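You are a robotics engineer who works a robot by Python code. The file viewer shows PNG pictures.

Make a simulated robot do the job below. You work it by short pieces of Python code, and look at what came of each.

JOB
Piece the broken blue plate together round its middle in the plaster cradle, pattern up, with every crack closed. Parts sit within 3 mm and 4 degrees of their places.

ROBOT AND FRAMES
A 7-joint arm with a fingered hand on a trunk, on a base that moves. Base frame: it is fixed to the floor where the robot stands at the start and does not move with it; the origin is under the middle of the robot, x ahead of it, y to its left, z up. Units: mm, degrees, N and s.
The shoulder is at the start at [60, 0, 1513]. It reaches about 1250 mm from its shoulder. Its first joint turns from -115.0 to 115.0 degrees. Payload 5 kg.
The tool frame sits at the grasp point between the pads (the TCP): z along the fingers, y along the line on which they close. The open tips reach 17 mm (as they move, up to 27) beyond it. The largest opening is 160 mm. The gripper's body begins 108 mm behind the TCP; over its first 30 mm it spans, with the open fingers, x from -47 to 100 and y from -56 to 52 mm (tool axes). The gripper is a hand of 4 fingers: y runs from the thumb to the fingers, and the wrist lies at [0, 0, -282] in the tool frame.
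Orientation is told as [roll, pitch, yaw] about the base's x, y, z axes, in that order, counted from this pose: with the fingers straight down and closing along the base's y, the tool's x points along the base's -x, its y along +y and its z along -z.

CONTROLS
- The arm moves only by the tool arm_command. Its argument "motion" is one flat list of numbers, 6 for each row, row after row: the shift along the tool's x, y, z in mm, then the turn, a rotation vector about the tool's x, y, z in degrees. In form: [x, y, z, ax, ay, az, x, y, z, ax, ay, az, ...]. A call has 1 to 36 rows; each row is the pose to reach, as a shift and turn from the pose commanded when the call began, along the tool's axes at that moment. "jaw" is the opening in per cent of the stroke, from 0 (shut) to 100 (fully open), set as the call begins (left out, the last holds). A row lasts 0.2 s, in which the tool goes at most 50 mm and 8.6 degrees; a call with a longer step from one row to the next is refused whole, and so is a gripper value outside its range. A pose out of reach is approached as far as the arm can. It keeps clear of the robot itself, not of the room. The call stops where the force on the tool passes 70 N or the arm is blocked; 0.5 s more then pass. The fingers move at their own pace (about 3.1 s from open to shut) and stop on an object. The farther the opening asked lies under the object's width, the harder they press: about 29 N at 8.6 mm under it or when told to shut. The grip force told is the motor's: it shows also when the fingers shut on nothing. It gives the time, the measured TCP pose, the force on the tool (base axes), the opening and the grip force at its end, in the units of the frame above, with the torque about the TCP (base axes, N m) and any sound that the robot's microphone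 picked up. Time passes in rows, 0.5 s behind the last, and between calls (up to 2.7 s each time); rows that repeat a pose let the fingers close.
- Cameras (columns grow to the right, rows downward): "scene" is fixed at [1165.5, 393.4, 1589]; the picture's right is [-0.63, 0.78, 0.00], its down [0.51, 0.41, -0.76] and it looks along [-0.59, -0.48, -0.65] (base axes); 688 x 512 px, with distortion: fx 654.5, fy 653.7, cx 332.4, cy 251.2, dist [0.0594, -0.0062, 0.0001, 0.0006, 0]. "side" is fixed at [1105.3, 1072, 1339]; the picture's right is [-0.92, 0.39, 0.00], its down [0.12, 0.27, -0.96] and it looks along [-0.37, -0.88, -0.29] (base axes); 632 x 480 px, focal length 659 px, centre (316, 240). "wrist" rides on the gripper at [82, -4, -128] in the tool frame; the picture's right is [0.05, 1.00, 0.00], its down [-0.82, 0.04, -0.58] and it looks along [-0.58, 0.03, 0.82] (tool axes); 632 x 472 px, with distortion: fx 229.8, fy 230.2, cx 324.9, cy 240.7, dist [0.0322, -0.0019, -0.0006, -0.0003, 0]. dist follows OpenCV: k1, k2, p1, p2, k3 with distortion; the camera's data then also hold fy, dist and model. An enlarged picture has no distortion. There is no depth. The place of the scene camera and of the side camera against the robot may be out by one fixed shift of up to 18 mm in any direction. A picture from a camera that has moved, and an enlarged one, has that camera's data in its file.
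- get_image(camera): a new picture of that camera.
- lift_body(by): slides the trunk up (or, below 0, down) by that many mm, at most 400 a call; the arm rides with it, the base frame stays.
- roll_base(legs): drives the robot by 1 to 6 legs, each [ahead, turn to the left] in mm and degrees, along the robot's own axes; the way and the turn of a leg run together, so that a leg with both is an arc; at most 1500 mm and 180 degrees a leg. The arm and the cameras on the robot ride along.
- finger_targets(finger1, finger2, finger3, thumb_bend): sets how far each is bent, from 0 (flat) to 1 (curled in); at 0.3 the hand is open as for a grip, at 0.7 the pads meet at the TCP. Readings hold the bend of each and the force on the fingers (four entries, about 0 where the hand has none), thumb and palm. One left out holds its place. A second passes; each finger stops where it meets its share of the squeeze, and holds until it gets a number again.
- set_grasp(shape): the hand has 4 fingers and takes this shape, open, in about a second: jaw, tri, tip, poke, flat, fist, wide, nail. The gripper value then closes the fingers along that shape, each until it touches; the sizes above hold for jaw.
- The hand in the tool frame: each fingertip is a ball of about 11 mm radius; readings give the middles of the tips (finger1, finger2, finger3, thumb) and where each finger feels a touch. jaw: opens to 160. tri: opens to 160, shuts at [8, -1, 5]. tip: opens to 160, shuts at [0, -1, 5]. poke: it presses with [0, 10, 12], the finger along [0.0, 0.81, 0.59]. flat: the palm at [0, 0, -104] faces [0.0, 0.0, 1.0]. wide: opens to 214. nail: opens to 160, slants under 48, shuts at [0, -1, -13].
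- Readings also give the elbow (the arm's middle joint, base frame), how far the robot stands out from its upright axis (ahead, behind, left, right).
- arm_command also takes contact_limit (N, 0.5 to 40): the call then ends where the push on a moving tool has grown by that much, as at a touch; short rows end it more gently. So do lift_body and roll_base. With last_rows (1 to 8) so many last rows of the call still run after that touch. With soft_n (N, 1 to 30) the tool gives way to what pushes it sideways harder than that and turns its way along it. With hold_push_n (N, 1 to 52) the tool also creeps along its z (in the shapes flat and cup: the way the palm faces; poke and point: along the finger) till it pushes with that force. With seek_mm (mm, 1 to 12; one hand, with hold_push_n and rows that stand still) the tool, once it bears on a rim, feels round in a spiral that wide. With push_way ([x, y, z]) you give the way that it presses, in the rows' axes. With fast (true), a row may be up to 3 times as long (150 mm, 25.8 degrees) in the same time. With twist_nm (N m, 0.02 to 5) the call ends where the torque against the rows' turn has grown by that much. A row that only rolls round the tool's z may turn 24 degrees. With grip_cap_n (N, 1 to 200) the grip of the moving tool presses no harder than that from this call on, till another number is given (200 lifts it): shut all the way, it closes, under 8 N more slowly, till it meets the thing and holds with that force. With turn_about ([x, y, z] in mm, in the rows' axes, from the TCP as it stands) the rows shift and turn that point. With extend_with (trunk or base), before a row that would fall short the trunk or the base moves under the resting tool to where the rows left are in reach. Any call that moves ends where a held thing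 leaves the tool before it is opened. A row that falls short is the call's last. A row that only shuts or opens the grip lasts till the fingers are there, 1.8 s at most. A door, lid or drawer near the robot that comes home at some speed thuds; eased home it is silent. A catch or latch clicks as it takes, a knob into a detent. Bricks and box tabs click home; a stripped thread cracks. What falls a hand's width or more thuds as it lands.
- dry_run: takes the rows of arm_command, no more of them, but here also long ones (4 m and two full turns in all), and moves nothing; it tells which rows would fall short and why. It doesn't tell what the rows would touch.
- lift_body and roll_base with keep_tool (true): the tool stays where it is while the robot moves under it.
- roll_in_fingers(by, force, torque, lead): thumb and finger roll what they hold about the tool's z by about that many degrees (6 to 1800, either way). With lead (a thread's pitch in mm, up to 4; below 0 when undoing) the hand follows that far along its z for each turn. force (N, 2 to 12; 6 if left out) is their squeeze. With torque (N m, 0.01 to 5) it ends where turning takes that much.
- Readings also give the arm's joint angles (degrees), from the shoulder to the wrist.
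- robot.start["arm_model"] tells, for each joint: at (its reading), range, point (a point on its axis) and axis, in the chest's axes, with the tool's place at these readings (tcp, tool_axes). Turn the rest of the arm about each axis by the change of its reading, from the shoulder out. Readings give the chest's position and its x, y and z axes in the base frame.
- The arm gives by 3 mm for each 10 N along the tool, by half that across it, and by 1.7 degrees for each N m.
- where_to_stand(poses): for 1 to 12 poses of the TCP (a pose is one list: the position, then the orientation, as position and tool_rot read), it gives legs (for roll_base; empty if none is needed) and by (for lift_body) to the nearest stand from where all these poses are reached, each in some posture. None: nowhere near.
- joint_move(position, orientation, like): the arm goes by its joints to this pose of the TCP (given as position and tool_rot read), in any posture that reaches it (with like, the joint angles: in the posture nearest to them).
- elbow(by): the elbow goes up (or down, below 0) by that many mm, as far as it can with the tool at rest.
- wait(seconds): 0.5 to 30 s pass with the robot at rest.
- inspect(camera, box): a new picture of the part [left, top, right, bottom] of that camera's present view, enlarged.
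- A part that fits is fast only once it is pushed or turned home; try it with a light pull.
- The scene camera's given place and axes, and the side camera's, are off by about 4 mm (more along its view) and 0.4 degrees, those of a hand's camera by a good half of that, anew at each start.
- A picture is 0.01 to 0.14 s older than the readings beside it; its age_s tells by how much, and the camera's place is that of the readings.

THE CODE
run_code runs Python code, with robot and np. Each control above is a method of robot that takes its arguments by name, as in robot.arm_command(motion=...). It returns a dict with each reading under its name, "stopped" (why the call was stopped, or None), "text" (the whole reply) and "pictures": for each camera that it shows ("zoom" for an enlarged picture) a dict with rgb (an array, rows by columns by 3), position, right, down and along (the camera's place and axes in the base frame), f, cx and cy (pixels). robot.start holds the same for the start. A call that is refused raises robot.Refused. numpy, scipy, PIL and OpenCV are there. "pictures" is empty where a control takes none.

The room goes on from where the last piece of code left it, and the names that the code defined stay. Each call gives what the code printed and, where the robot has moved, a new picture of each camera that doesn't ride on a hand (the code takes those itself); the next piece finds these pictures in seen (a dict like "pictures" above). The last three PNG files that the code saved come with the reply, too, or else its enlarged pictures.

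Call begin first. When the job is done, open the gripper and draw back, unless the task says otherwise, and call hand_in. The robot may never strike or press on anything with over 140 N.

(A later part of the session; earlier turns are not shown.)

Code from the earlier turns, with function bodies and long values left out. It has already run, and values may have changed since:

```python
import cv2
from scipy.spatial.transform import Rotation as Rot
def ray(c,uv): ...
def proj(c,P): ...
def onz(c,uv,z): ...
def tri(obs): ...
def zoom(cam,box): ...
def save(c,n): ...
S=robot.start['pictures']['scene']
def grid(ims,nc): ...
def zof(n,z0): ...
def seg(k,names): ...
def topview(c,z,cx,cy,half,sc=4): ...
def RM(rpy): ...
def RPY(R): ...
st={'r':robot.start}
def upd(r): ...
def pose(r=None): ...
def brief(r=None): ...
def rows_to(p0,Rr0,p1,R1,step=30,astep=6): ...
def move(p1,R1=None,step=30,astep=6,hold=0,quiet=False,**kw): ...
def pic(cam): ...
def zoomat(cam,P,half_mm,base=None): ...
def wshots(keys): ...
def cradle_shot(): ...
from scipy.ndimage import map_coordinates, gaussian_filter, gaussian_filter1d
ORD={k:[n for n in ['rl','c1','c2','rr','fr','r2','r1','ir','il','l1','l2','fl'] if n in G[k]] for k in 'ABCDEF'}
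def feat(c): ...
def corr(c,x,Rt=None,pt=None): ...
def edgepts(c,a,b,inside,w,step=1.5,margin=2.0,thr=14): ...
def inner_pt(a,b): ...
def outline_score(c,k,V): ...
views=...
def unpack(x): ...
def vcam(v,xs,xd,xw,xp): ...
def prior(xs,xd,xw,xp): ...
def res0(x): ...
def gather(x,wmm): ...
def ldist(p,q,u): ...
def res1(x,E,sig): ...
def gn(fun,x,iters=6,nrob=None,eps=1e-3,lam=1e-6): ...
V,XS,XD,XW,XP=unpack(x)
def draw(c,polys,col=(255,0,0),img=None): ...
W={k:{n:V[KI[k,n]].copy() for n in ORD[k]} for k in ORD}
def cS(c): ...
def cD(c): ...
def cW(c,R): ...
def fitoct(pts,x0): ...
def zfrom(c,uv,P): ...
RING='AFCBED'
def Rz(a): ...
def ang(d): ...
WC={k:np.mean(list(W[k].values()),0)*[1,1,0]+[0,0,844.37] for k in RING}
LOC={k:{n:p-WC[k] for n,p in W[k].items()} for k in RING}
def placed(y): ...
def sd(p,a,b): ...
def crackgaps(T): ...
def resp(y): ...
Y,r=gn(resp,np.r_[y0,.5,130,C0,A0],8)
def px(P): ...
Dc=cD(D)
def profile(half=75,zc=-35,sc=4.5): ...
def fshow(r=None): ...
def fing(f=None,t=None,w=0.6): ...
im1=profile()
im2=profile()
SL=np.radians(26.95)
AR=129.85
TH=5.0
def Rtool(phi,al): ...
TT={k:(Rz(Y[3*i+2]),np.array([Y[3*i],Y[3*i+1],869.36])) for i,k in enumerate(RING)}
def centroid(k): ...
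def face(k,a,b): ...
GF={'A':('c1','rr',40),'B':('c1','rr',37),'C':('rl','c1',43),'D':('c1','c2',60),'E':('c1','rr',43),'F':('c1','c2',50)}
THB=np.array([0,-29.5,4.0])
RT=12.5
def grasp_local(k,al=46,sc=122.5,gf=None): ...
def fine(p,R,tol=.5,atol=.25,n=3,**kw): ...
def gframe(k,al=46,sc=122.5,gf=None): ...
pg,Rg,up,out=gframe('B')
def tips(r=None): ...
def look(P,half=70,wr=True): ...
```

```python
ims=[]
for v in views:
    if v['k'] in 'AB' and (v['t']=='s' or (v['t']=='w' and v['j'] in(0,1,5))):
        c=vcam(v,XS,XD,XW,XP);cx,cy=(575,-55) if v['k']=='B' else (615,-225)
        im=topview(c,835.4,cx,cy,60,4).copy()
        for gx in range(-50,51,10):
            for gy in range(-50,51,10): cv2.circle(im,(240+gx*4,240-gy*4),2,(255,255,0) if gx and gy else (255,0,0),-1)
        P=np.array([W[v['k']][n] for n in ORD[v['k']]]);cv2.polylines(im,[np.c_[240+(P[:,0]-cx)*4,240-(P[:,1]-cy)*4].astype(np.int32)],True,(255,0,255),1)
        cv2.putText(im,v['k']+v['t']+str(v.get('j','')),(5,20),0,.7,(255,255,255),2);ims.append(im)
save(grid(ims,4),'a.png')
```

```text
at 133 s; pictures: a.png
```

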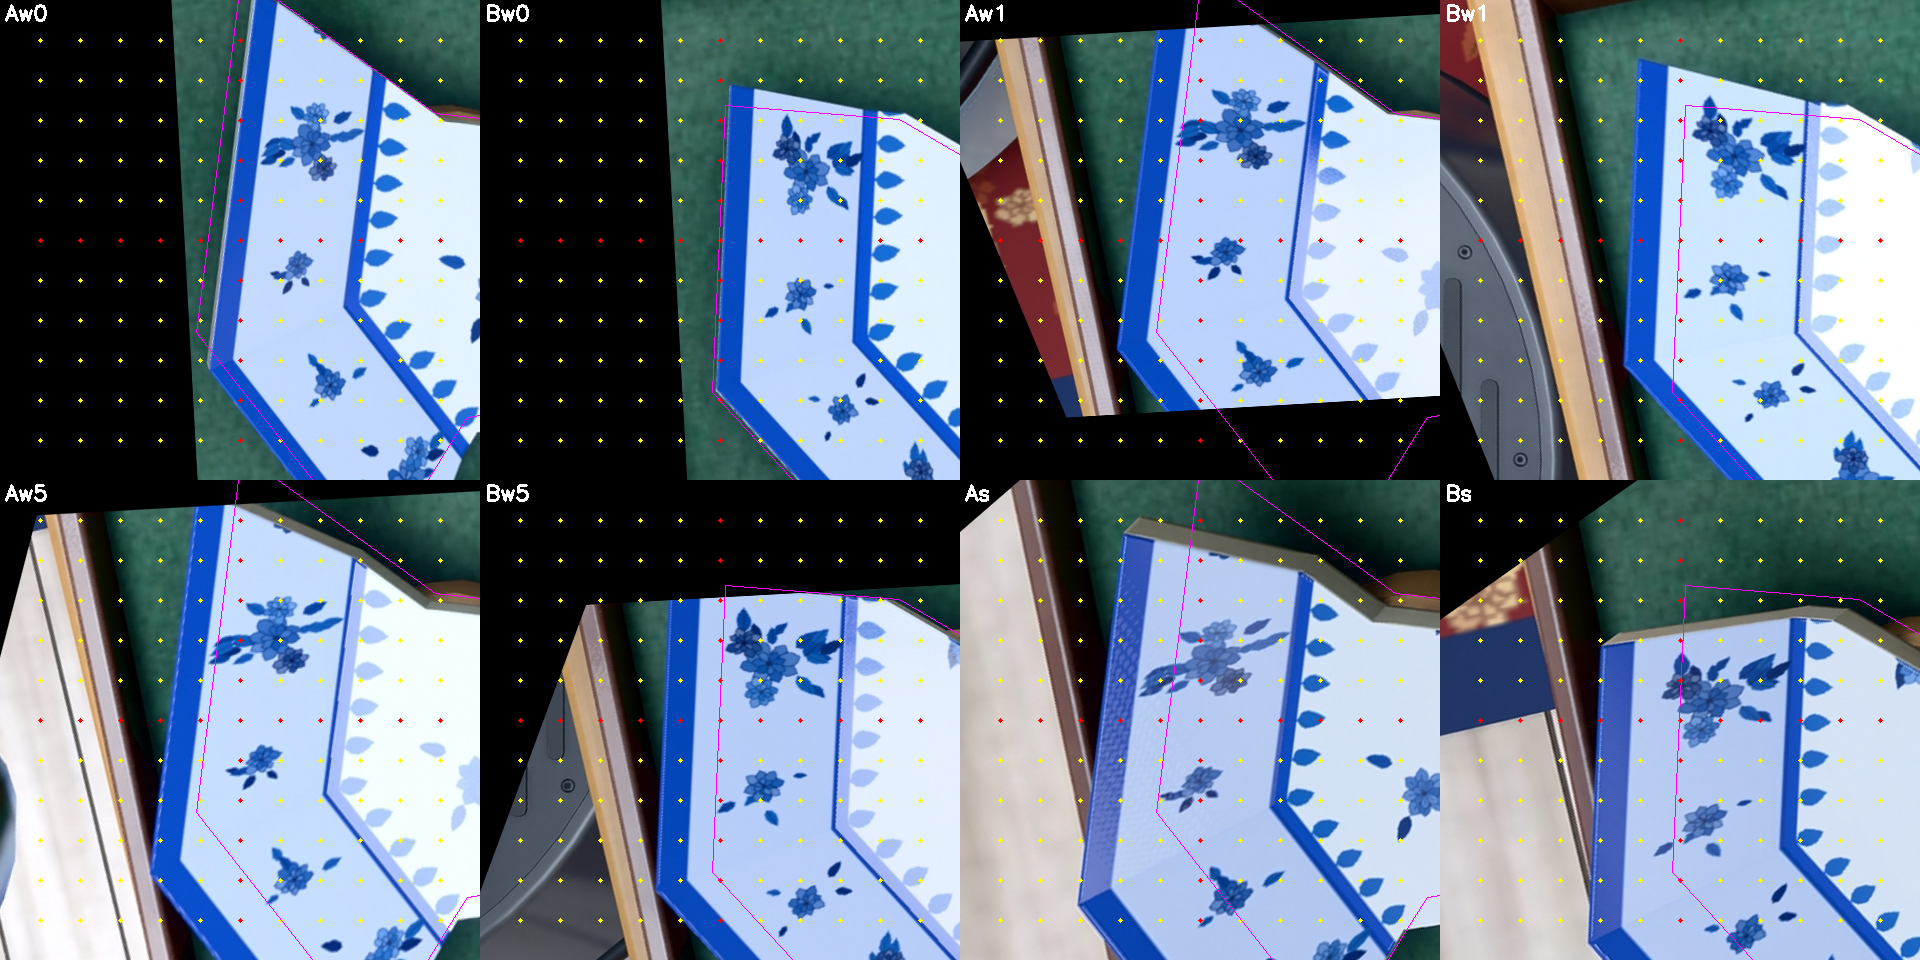

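```python
THB=np.array([0,-30.3,4.0]);AL=49
pg,Rg,up,out=gframe('B',AL)
move(pg+up*4+out*25,Rg,step=6,astep=1.5,hold=1)
fing(.775,.597)
def clear(k,Rk=None,tk=None,gf=None):
    a,b,t=gf or GF[k];A,B,e,n=face(k,a,b);u=np.array([0,0,1.]);Rk=np.eye(3) if Rk is None else Rk;tk=WC[k] if tk is None else tk
    T=(tips()-tk)@Rk;up=-n*np.sin(SL)+u*np.cos(SL);out=n*np.cos(SL)+u*np.sin(SL)
    h=(T-A)@up;print('gap fingers',h[:3]-11,'thumb %.1f'%(-h[3]-RT-TH*np.cos(SL)),'in from rim',-(T-A)@out,'along',(T-A)@e,'thumb z %.1f'%tips()[3][2])
fine(pg+up*2.0+out*20,Rg,contact_limit=3);clear('B')
move(pg+up*2.0+out*10,Rg,step=3,contact_limit=2.5);clear('B');fshow()
look(tips()[3]+[10,0,10],55)
```

```text
t 133.5 p [575.8, -56.6, 879.0] rot [41.5, -0.1, -92.5] F [-0.5, 0.2, 0.4] T [0.0, 0.01, 0.0] w 27.6 g 0.0 stop None q [47.9, 94.8, 27.7, 122.0, -5.5, -64.0, -50.9]
bend [0.77, 0.77, 0.77, 0.59] tips [[-4.0, -3.9], [-3.5, -5.0], [-3.6, -4.8], [-34.8, 4.4]] ff [0.0, 0.0, 0.0, 0.0, 0.0, 0.0] g 0.1 w 29.0 None
t 136.7 p [580.0, -55.9, 875.9] rot [41.1, -0.4, -92.6] F [-0.3, -0.3, 0.8] T [0.03, 0.02, 0.0] w 29.0 g 0.0 stop None q [47.2, 94.8, 27.8, 121.3, -4.6, -63.6, -51.0]
gap fingers [2.01 3.07 3.1 ] thumb 1.5 in from rim [ -7.01  -7.93  -7.87 -10.91] along [67.79 38.29  7.89 37.3 ] thumb z 849.7
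t 138.2 p [584.3, -54.9, 873.2] rot [41.4, 0.0, -92.7] F [-0.2, 0.6, 0.4] T [-0.04, -0.01, 0.03] w 28.6 g 0.1 stop stopped in row 4: the force on the tool changed by as much as was asked; the commanded pose now lies on the row's line, as far along as the tool got q [47.1, 95.0, 27.9, 120.5, -5.1, -63.0, -50.5]
gap fingers [1.71 2.56 2.38] thumb 2.0 in from rim [-2.04 -2.91 -2.8  -5.72] along [68.99 39.49  9.09 38.71] thumb z 846.9
bend [0.77, 0.77, 0.77, 0.59] tips [[-4.0, -3.9], [-3.5, -5.0], [-3.6, -4.8], [-34.8, 4.4]] ff [0.0, 0.1, 0.1, 0.0, 0.0, 0.0] g 0.1 w 28.6 stopped in row 4: the force on the tool changed by as much as was asked; the commanded pose now lies on the row's line, as far along as the tool got
at 138 s; pictures: scene, side, a.png
```

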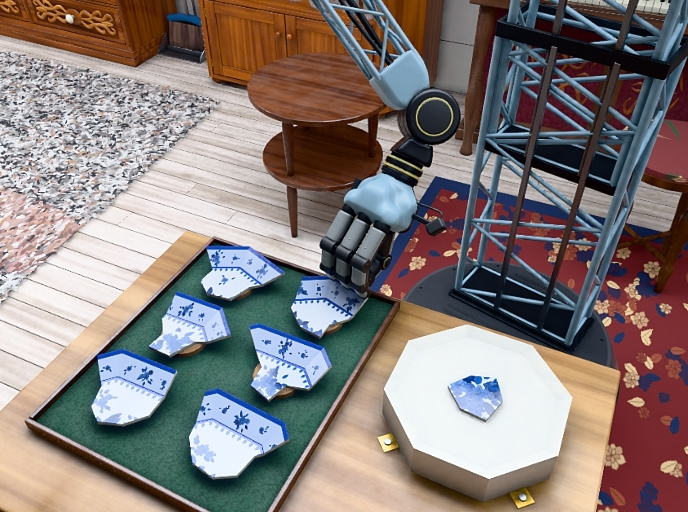

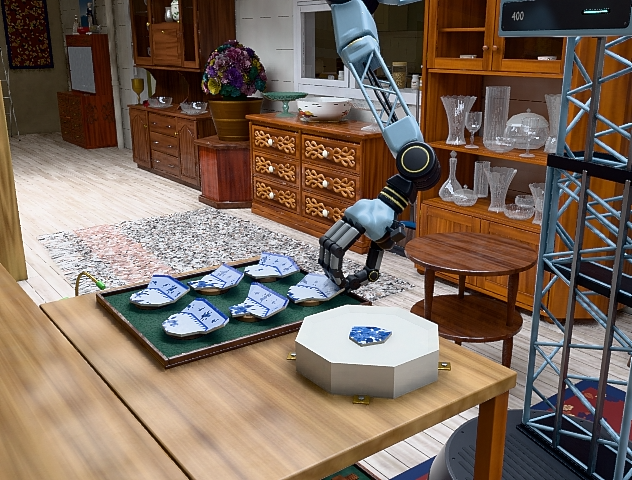

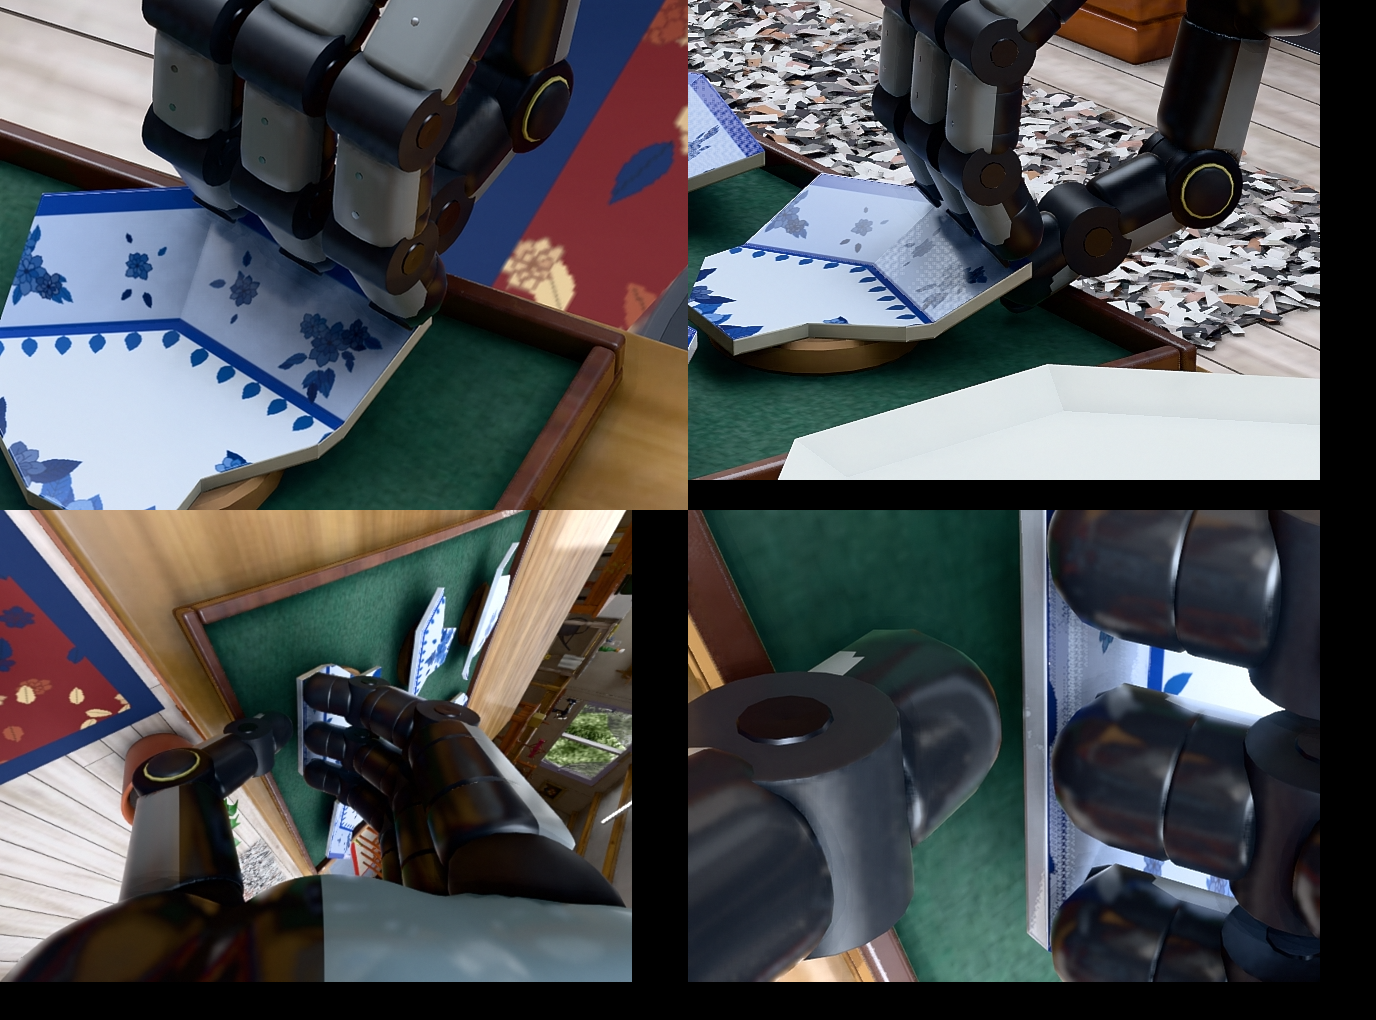

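```python
LOC['M']={n:p-[640.5,201.4,869.36] for n,p in W['M'].items()};TT['M']=(np.eye(3),np.array([640.5,201.4,869.36]))
def verts(k,Rk,tk): return np.array([LOC[k][n] for n in ORD[k]])@Rk.T+tk
def shots(P,half=95):
    return [cS(zoomat('scene',P,half,cS(S))),cD(zoomat('side',P,half,Dc))]
def applyd(Rk,tk,d): return Rot.from_rotvec(np.radians(d[3:])).as_matrix()@Rk,tk+d[:3]
def oscore(k,cams,Rk,tk,dl=.7):
    Vv=np.array([LOC[k][n] for n in ORD[k]]);P=[];Q=[]
    for a,b in zip(Vv,np.roll(Vv,-1,0)):
        t=np.linspace(.08,.92,max(2,int(np.linalg.norm(b-a)/4)))[:,None];o=(inner_pt(a,b)-(a+b)/2)/2*dl
        P.append(a+t*(b-a)+o);Q.append(a+t*(b-a)-o)
    P=np.vstack(P)@Rk.T+tk;Q=np.vstack(Q)@Rk.T+tk;s=0
    for c in cams:
        f=feat(c);s+=np.mean(np.clip(map_coordinates(f,proj(c,P).T[::-1],order=1,mode='nearest')-map_coordinates(f,proj(c,Q).T[::-1],order=1,mode='nearest'),-50,150))
    return s
def track(k,Rk,tk,cams,wins=(3,2,1.2,.8),show=True,pri=(5,5,5,5,5,5),skip=()):
    Vv=np.array([LOC[k][n] for n in ORD[k]]);N=len(Vv)
    for wmm in wins:
        Vw=Vv@Rk.T+tk;E=[]
        for c in cams:
            I=[];U=[];sc=c['f']/((tk-c['position'])@c['along'])
            for i in range(N):
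                if ORD[k][i] in skip: continue
                j=(i+1)%N;u=edgepts(c,Vw[i],Vw[j],Rk@inner_pt(Vv[i],Vv[j])+tk,max(2,wmm*sc),step=2);I+=[i]*len(u);U.append(u)
            if I:E.append((c,np.array(I),np.vstack(U)))
        sig=max(.5,wmm*.6)
        def f(d):
            R2,t2=applyd(Rk,tk,d);Vw=Vv@R2.T+t2;out=[]
            for c,I,U in E:
                uv=proj(c,Vw);out.append(ldist(uv[I],uv[(I+1)%N],U)/sig)
            return np.concatenate(out+[d/np.array(pri)])
        d,r=gn(f,np.zeros(6),4,6);Rk,tk=applyd(Rk,tk,d)
    r=np.abs(r[:-6])*sig
    if show:
        print(k,'fit n',[len(e[1]) for e in E],'inl',int((r<.8).sum()),'med %.2f'%np.median(r))
        save(grid([draw(c,[verts(k,Rk,tk)]) for c in cams],2),'b.png')
    return Rk,tk
def rel(Ra,ta,Rb,tb): return np.r_[ta-tb,Rot.from_matrix(Ra@Rb.T).as_rotvec(degrees=True)]
Rk,tk=track('B',np.eye(3),WC['B'],shots(WC['B']));print(rel(Rk,tk,np.eye(3),WC['B']))
move(pg+up*2.3+out*5,Rg,step=3,contact_limit=4);clear('B');fshow()
move(pg+up*2.3+out*0,Rg,step=3,contact_limit=4);clear('B');fshow()
look(tips()[3]+[10,0,10],55)
```

```text
B fit n [136, 133] inl 235 med 0.29
[-0.02  0.02 -0.05 -0.22 -0.07  0.05]
t 139.5 p [588.6, -55.1, 871.6] rot [41.1, 0.1, -92.7] F [0.7, 0.3, 0.7] T [0.01, 0.02, -0.01] w 28.6 g 0.6 stop stopped in row 4: the force on the tool changed by as much as was asked; the commanded pose now lies on the row's line, as far along as the tool got q [46.8, 94.9, 27.9, 120.0, -4.7, -62.5, -50.3]
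gap fingers [2.31 3.12 2.89] thumb 1.5 in from rim [ 2.49  1.64  1.78 -1.34] along [68.99 39.48  9.08 38.76] thumb z 845.4
bend [0.77, 0.77, 0.77, 0.59] tips [[-4.0, -3.9], [-3.5, -5.0], [-3.6, -4.8], [-34.8, 4.4]] ff [0.1, 0.1, 0.0, 0.1, 0.6, 0.0] g 0.6 w 28.6 stopped in row 4: the force on the tool changed by as much as was asked; the commanded pose now lies on the row's line, as far along as the tool got
t 141.0 p [595.9, -58.4, 869.7] rot [40.9, 0.0, -92.4] F [0.3, 0.4, 0.6] T [-0.02, 0.04, -0.02] w 29.8 g 0.2 stop stopped in row 4: the force on the tool changed by as much as was asked; the commanded pose now lies on the row's line, as far along as the tool got q [46.1, 94.4, 28.0, 119.1, -4.1, -61.3, -50.3]
gap fingers [3.89 4.82 3.48] thumb 1.2 in from rim [9.86 9.13 8.67 5.88] along [65.99 36.49  5.69 35.22] thumb z 842.4
bend [0.77, 0.77, 0.77, 0.59] tips [[-4.0, -3.9], [-3.5, -5.0], [-5.0, -5.0], [-36.2, 4.8]] ff [0.0, 0.0, 0.0, 0.0, 0.1, 0.1] g 0.2 w 29.8 stopped in row 4: the force on the tool changed by as much as was asked; the commanded pose now lies on the row's line, as far along as the tool got
at 141 s; pictures: scene, side, b.png, a.png
```

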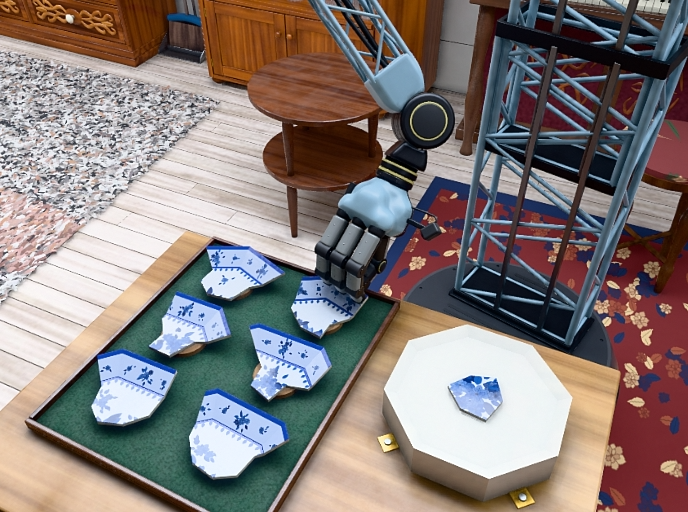

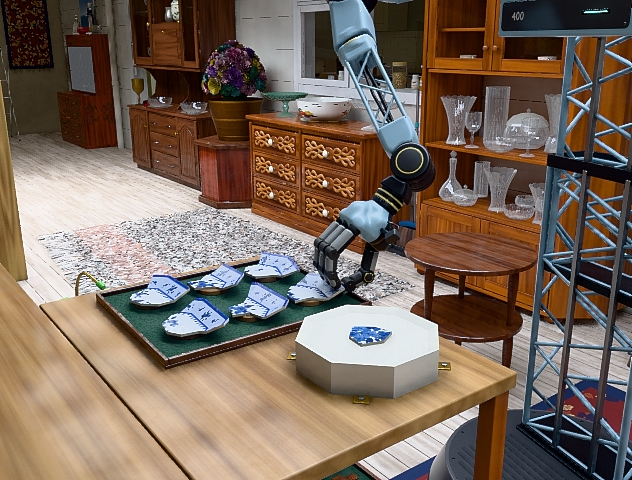

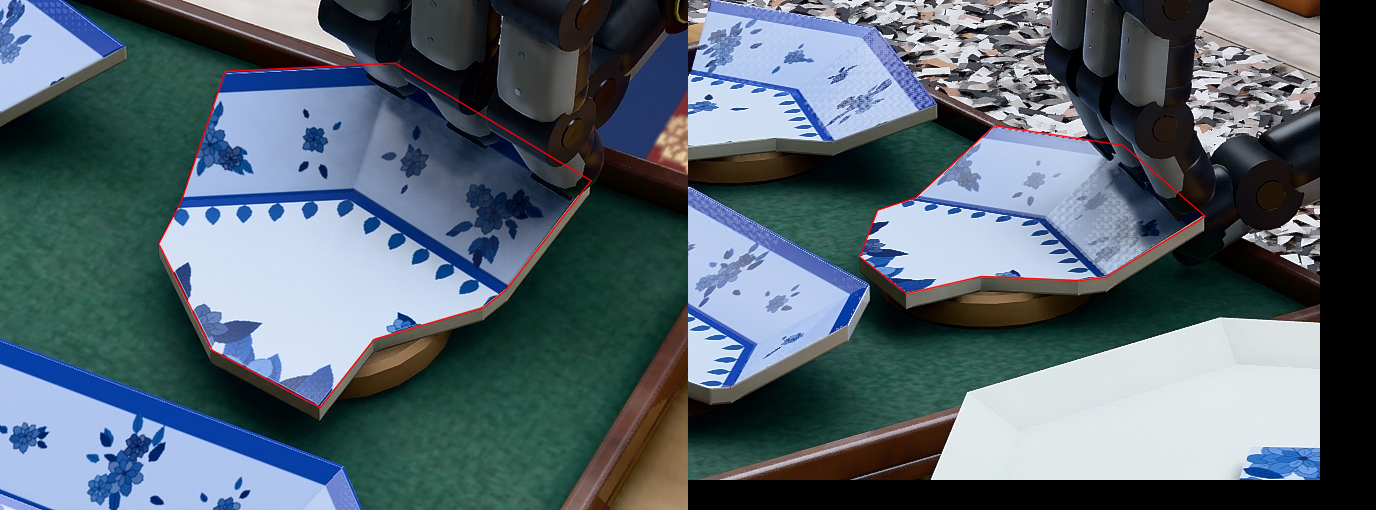

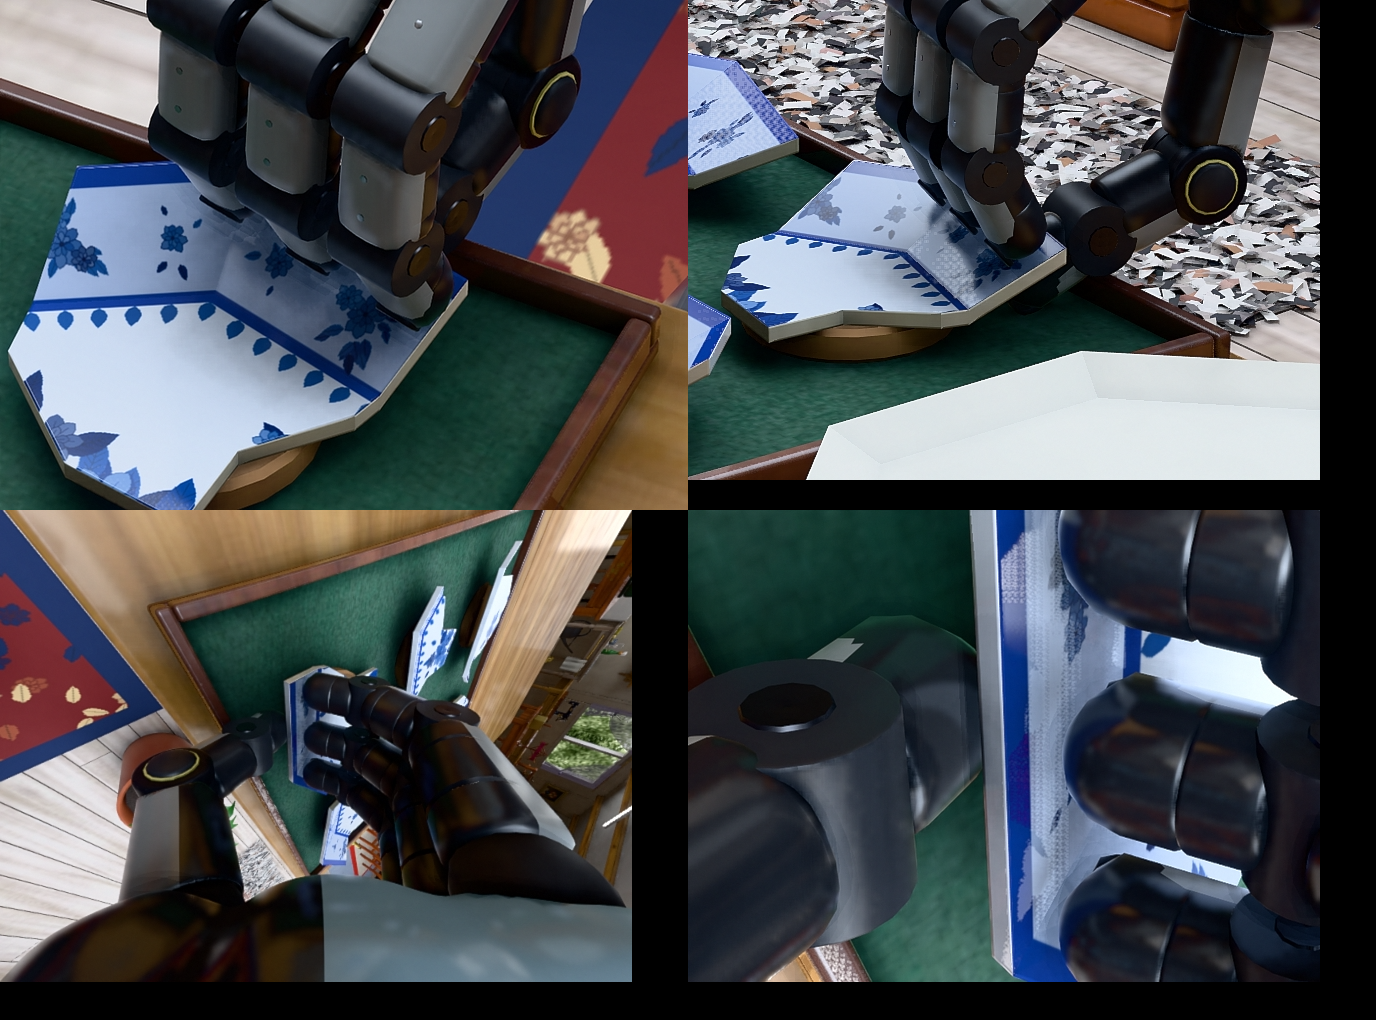

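```python
p,R=pose()
move(p-out*2.5-up*.3,R,step=1,contact_limit=6);clear('B');fshow()
fing(.785,None);clear('B')
fing(None,.63);clear('B');brief()
Rk,tk=track('B',np.eye(3),WC['B'],shots(WC['B']));print(rel(Rk,tk,np.eye(3),WC['B']))
look(tips()[3]+[10,0,10],55)
```

```text
t 142.0 p [598.4, -56.5, 868.9] rot [40.9, -0.1, -92.3] F [0.2, 0.1, -0.1] T [-0.01, 0.0, -0.01] w 28.8 g 0.1 stop None q [46.0, 94.6, 28.0, 118.8, -4.0, -61.1, -50.2]
gap fingers [4.2  5.2  4.86] thumb -0.3 in from rim [12.35 11.64 11.58  7.77] along [68.   38.5   7.3  37.15] thumb z 842.9
bend [0.77, 0.77, 0.77, 0.59] tips [[-4.0, -3.9], [-3.5, -5.0], [-4.0, -5.0], [-35.4, 3.8]] ff [0.0, 0.0, 0.0, 0.0, 0.0, 0.0] g 0.1 w 28.8 None
bend [0.78, 0.78, 0.78, 0.59] tips [[-5.6, -6.4], [-6.1, -5.7], [-4.6, -5.7], [-35.4, 3.8]] ff [0.0, 0.1, 0.0, 0.0, 0.1, 0.0] g 0.1 w 28.9 None
gap fingers [3.62 3.01 4.53] thumb -0.3 in from rim [ 9.35  9.93 10.62  7.69] along [67.18 37.98  7.19 37.04] thumb z 842.9
bend [0.79, 0.79, 0.78, 0.61] tips [[-6.9, -7.5], [-8.0, -6.7], [-7.4, -6.2], [-30.6, 3.6]] ff [5.5, 2.4, 8.1, 0.0, 13.9, 0.1] g 14.8 w 24.5 None
gap fingers [3.02 1.96 2.59] thumb -5.1 in from rim [7.97 8.36 9.1  9.46] along [67.38 37.87  7.58 37.06] thumb z 846.4
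t 145.4 p [598.5, -56.8, 869.2] rot [41.1, -0.4, -92.3] F [1.2, -0.4, 1.1] T [-0.13, -0.13, -0.01] w 24.5 g 14.8 stop None q [45.9, 94.6, 28.0, 118.8, -4.2, -61.5, -50.3]
B fit n [124, 135] inl 231 med 0.33
[ 1.04 -0.47  0.68  0.85  0.27  0.01]
at 145 s; pictures: scene, side, b.png, a.png
```

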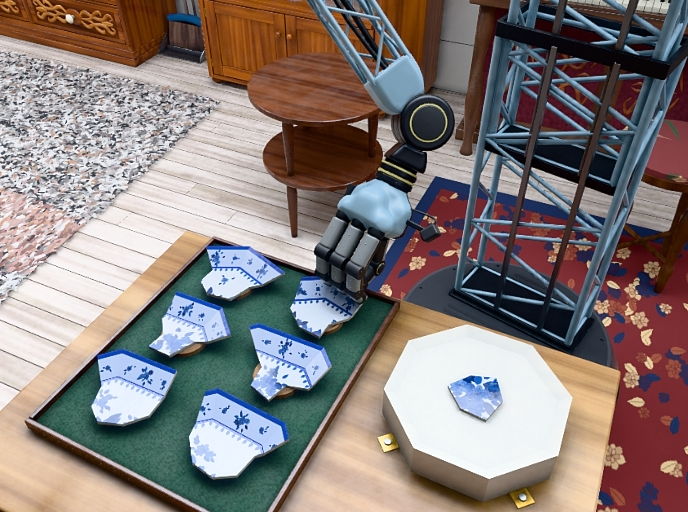

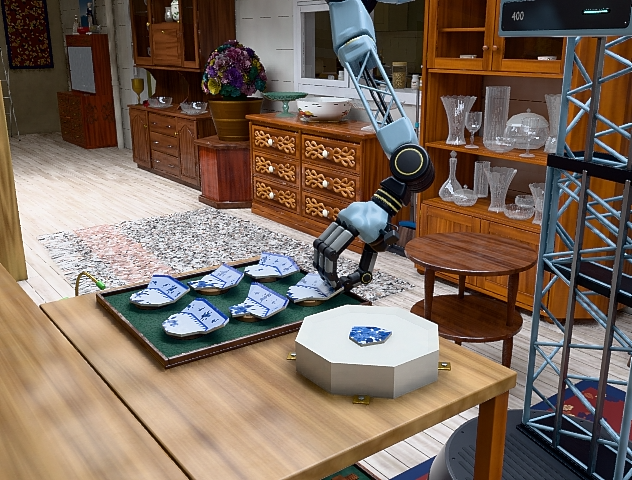

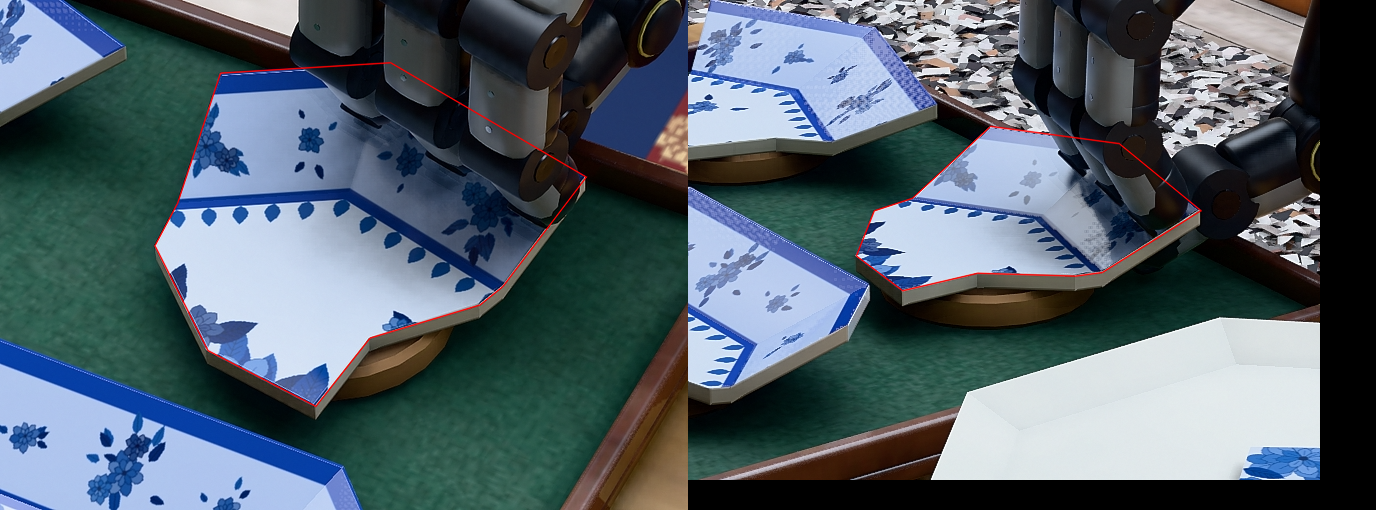

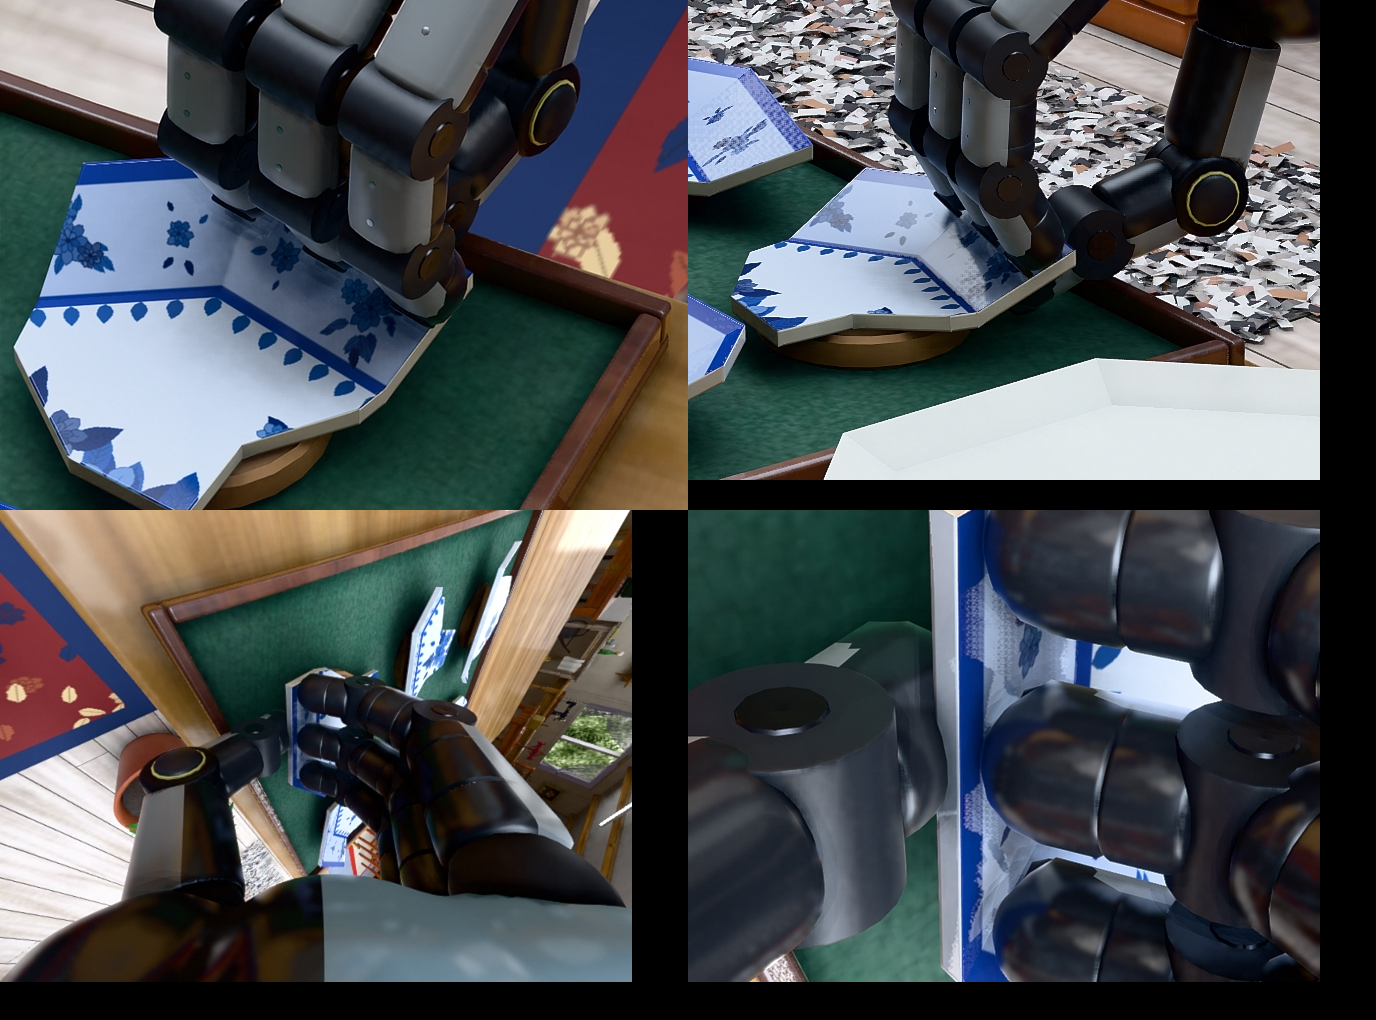

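```python
fing(None,.645);print(st['r']['text'])
p,R=pose();HOLD=dict(R=R.T@Rk,t=R.T@(tk-p))
def held():
    p,R=pose();return R@HOLD['R'],p+R@HOLD['t']
def see_held(k,wins=(4,3,2,1.2,.8),**kw):
    R1,t1=held();R2,t2=track(k,R1,t1,shots(t1),wins,**kw);p,R=pose();print('change in hand',rel(R2,t2,R1,t1),' tilt',Rot.from_matrix(R2).as_euler('zyx',degrees=True))
    HOLD.update(R=R.T@R2,t=R.T@(t2-p));return R2,t2
move(p+[2,0,15],R,step=3,hold=1);fshow()
Rk,tk=see_held('B')
```

```text
bend [0.78, 0.78, 0.78, 0.61] tips [[-5.0, -6.5], [-6.0, -7.3], [-5.4, -6.6], [-29.5, 2.5]] ff [4.4, 1.9, 5.5, 0.1, 11.1, 0.1] g 11.9 w 24.4 None
time: 147.2
position: [597.6, -57.7, 868.4]
tool_rot: [41.0, -0.2, -92.3]
contact_force: [-1.0, 0.1, 0.5]
mean force: [0.42, -0.15, 1.42]
ft_torque: [-0.04, -0.09, -0.04]
gripper_width: 24.4
grip_force: 11.9
shape: fingers
bend: [0.78, 0.78, 0.78, 0.61]
finger forces: [4.4, 1.9, 5.5, 0.1, 11.1, 0.1]
fingertips: [[29.8, -5.0, -6.5], [0.0, -6.0, -7.3], [-30.6, -5.4, -6.6], [0.2, -29.5, 2.5]]
touch: [[33.7, -11.8, 2.9], [5.2, -12.8, 3.6], [-37.0, -12.2, 3.7], [0.4, -20.5, -1.7]]
joint angles: [45.9, 94.6, 28.0, 118.8, -4.1, -61.4, -50.2]
elbow: [418.3, -340.1, 1436.6]
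trunk travel left (down, up): [-869.0, 121.0]
robot x, y, heading: [2.3, 1.3, 0.0]
stands out: [620.0, 310.0, 350.0, 438.0]
chest position: [-0.5, 0.4, 1517.5]
chest axes: [[1.0, 0.0, 0.0], [0.0, 1.0, 0.0], [0.0, 0.0, 1.0]]
t 148.7 p [599.7, -58.7, 883.5] rot [41.0, -0.1, -92.3] F [-0.4, -0.9, -1.6] T [0.0, -0.01, 0.05] w 24.2 g 17.1 stop None q [45.9, 92.9, 28.4, 120.3, -3.1, -61.2, -50.1]
bend [0.79, 0.79, 0.79, 0.6] tips [[-8.1, -7.4], [-8.9, -7.3], [-7.4, -8.0], [-29.5, 3.2]] ff [6.0, 5.4, 5.5, 0.0, 17.4, 0.0] g 17.1 w 24.2 None
B fit n [65, 36] inl 48 med 0.84
change in hand [-0.7   4.01 -5.18  0.34  2.99  3.05]  tilt [3.01 3.31 1.2 ]
at 149 s; pictures: scene, side, b.png
```

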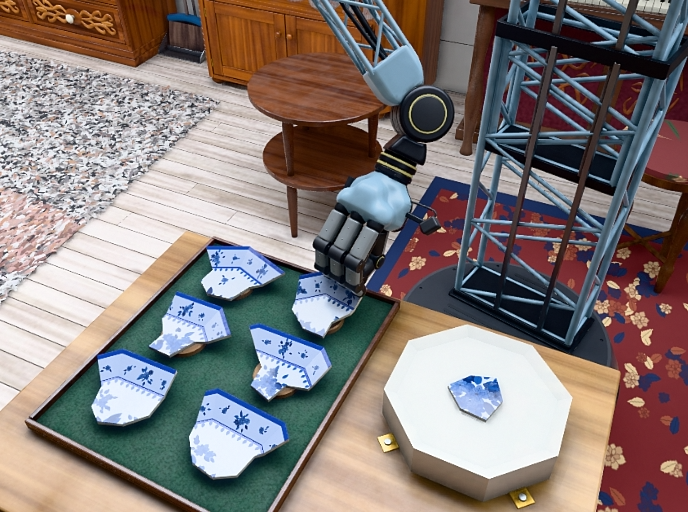

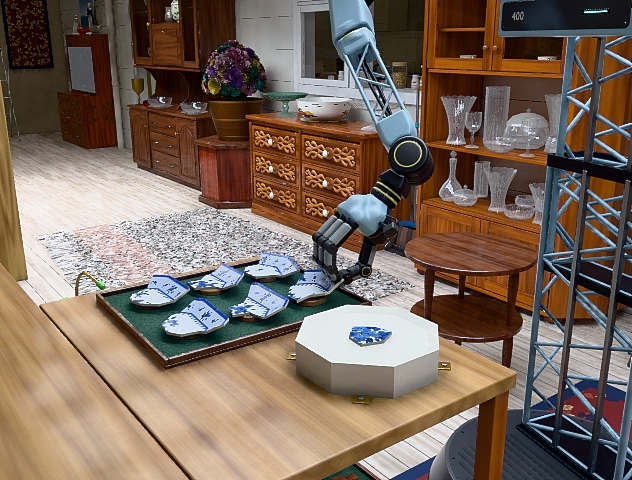

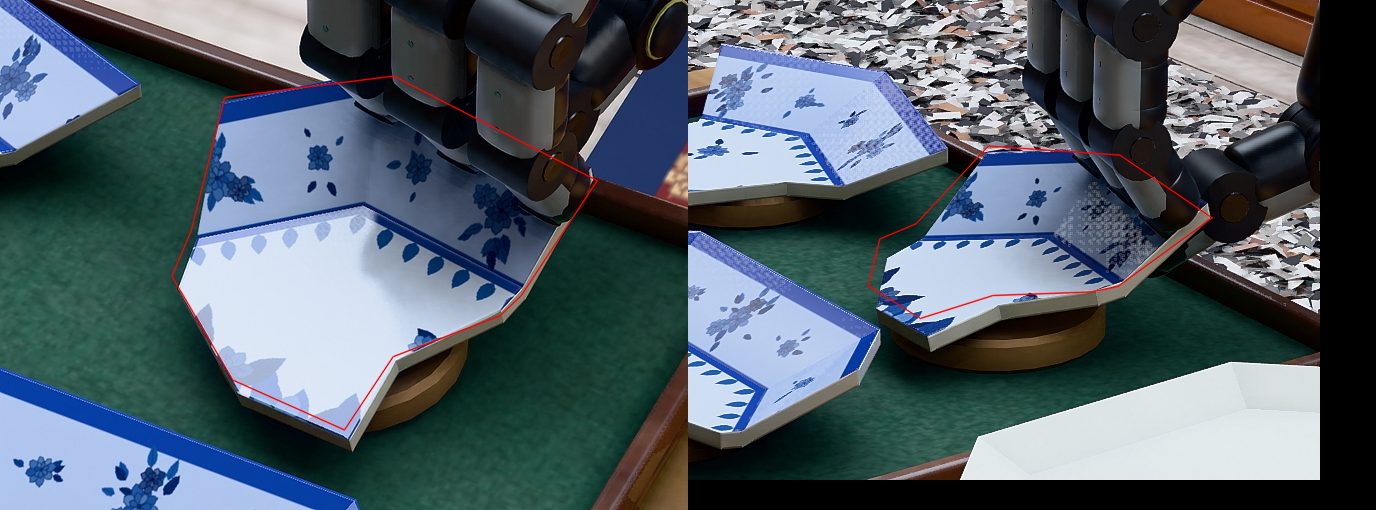

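```python
r=upd(robot.wait(seconds=2));print(r['text'])
def search_hinge(k,cams,R1,t1,rng=np.arange(-10,40,1.0)):
    p,R=pose();piv=p+R@np.array([0,-18,-2.]);best=None
    for a in rng:
        dR=Rot.from_rotvec(R[:,0]*np.radians(a)).as_matrix()
        for dz in(-3,-1.5,0,1.5,3):
          for dy in(-1.5,0,1.5):
            R2=dR@R1;t2=piv+dR@(t1-piv)+R[:,2]*dz+R[:,1]*dy;s=oscore(k,cams,R2,t2,1.2)
            if best is None or s>best[0]:best=(s,a,R2,t2)
    print('hinge',best[:2]);return best[2:]
cams=shots(WC['B']+[0,0,10])
R1,t1=search_hinge('B',cams,np.eye(3),WC['B']+[2.5,-1,15],np.arange(-30,30,1.))
Rk,tk=track('B',R1,t1,cams);print(rel(Rk,tk,np.eye(3),WC['B']));clear('B',Rk,tk)
p,R=pose();HOLD.update(R=R.T@Rk,t=R.T@(tk-p));print(verts('B',Rk,tk))
look(tips()[3]+[10,0,10],55)
```

```text
time: 150.7
position: [600.0, -58.7, 883.9]
tool_rot: [40.9, -0.1, -92.3]
contact_force: [0.1, 0.8, -0.7]
mean force: [-0.06, 0.13, -1.31]
ft_torque: [0.01, 0.02, -0.04]
gripper_width: 24.2
grip_force: 17.2
shape: fingers
bend: [0.79, 0.79, 0.79, 0.6]
finger forces: [6.0, 5.3, 5.3, 0.0, 17.4, 0.0]
fingertips: [[29.5, -8.1, -7.4], [0.7, -8.9, -7.3], [-29.5, -7.4, -8.0], [0.3, -29.5, 3.2]]
touch: [[32.8, -15.8, -2.0], [4.3, -16.0, -1.5], [-35.9, -15.4, 1.5], [-0.1, -21.4, 0.8]]
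joint angles: [45.9, 92.8, 28.4, 120.3, -3.1, -61.1, -50.1]
elbow: [421.0, -341.0, 1452.5]
trunk travel left (down, up): [-869.0, 121.0]
robot x, y, heading: [2.3, 1.3, 0.0]
stands out: [621.0, 310.0, 350.0, 439.0]
chest position: [-0.3, 0.3, 1517.5]
chest axes: [[1.0, 0.0, -0.0001], [0.0, 1.0, 0.0001], [0.0001, -0.0001, 1.0]]
hinge (np.float32(119.54805), np.float64(12.0))
B fit n [126, 132] inl 216 med 0.32
[0.07 1.73 8.   3.02 9.96 3.22]
gap fingers [-0.46 -0.89  1.11] thumb -4.7 in from rim [ 7.48  5.46  3.04 11.37] along [66.96 38.22  8.14 37.13] thumb z 862.2
[[ 612.45 -129.28  869.24]
 [ 578.33  -95.55  876.91]
 [ 577.88  -23.71  880.47]
 [ 608.72  -23.61  857.87]
 [ 617.83  -23.77  856.25]
 [ 645.92  -38.08  850.59]
 [ 673.02  -32.3   846.07]
 [ 677.22  -67.83  843.6 ]
 [ 658.75 -106.5   845.01]
 [ 643.03 -113.49  847.45]]
at 151 s; pictures: scene, side, b.png, a.png
```

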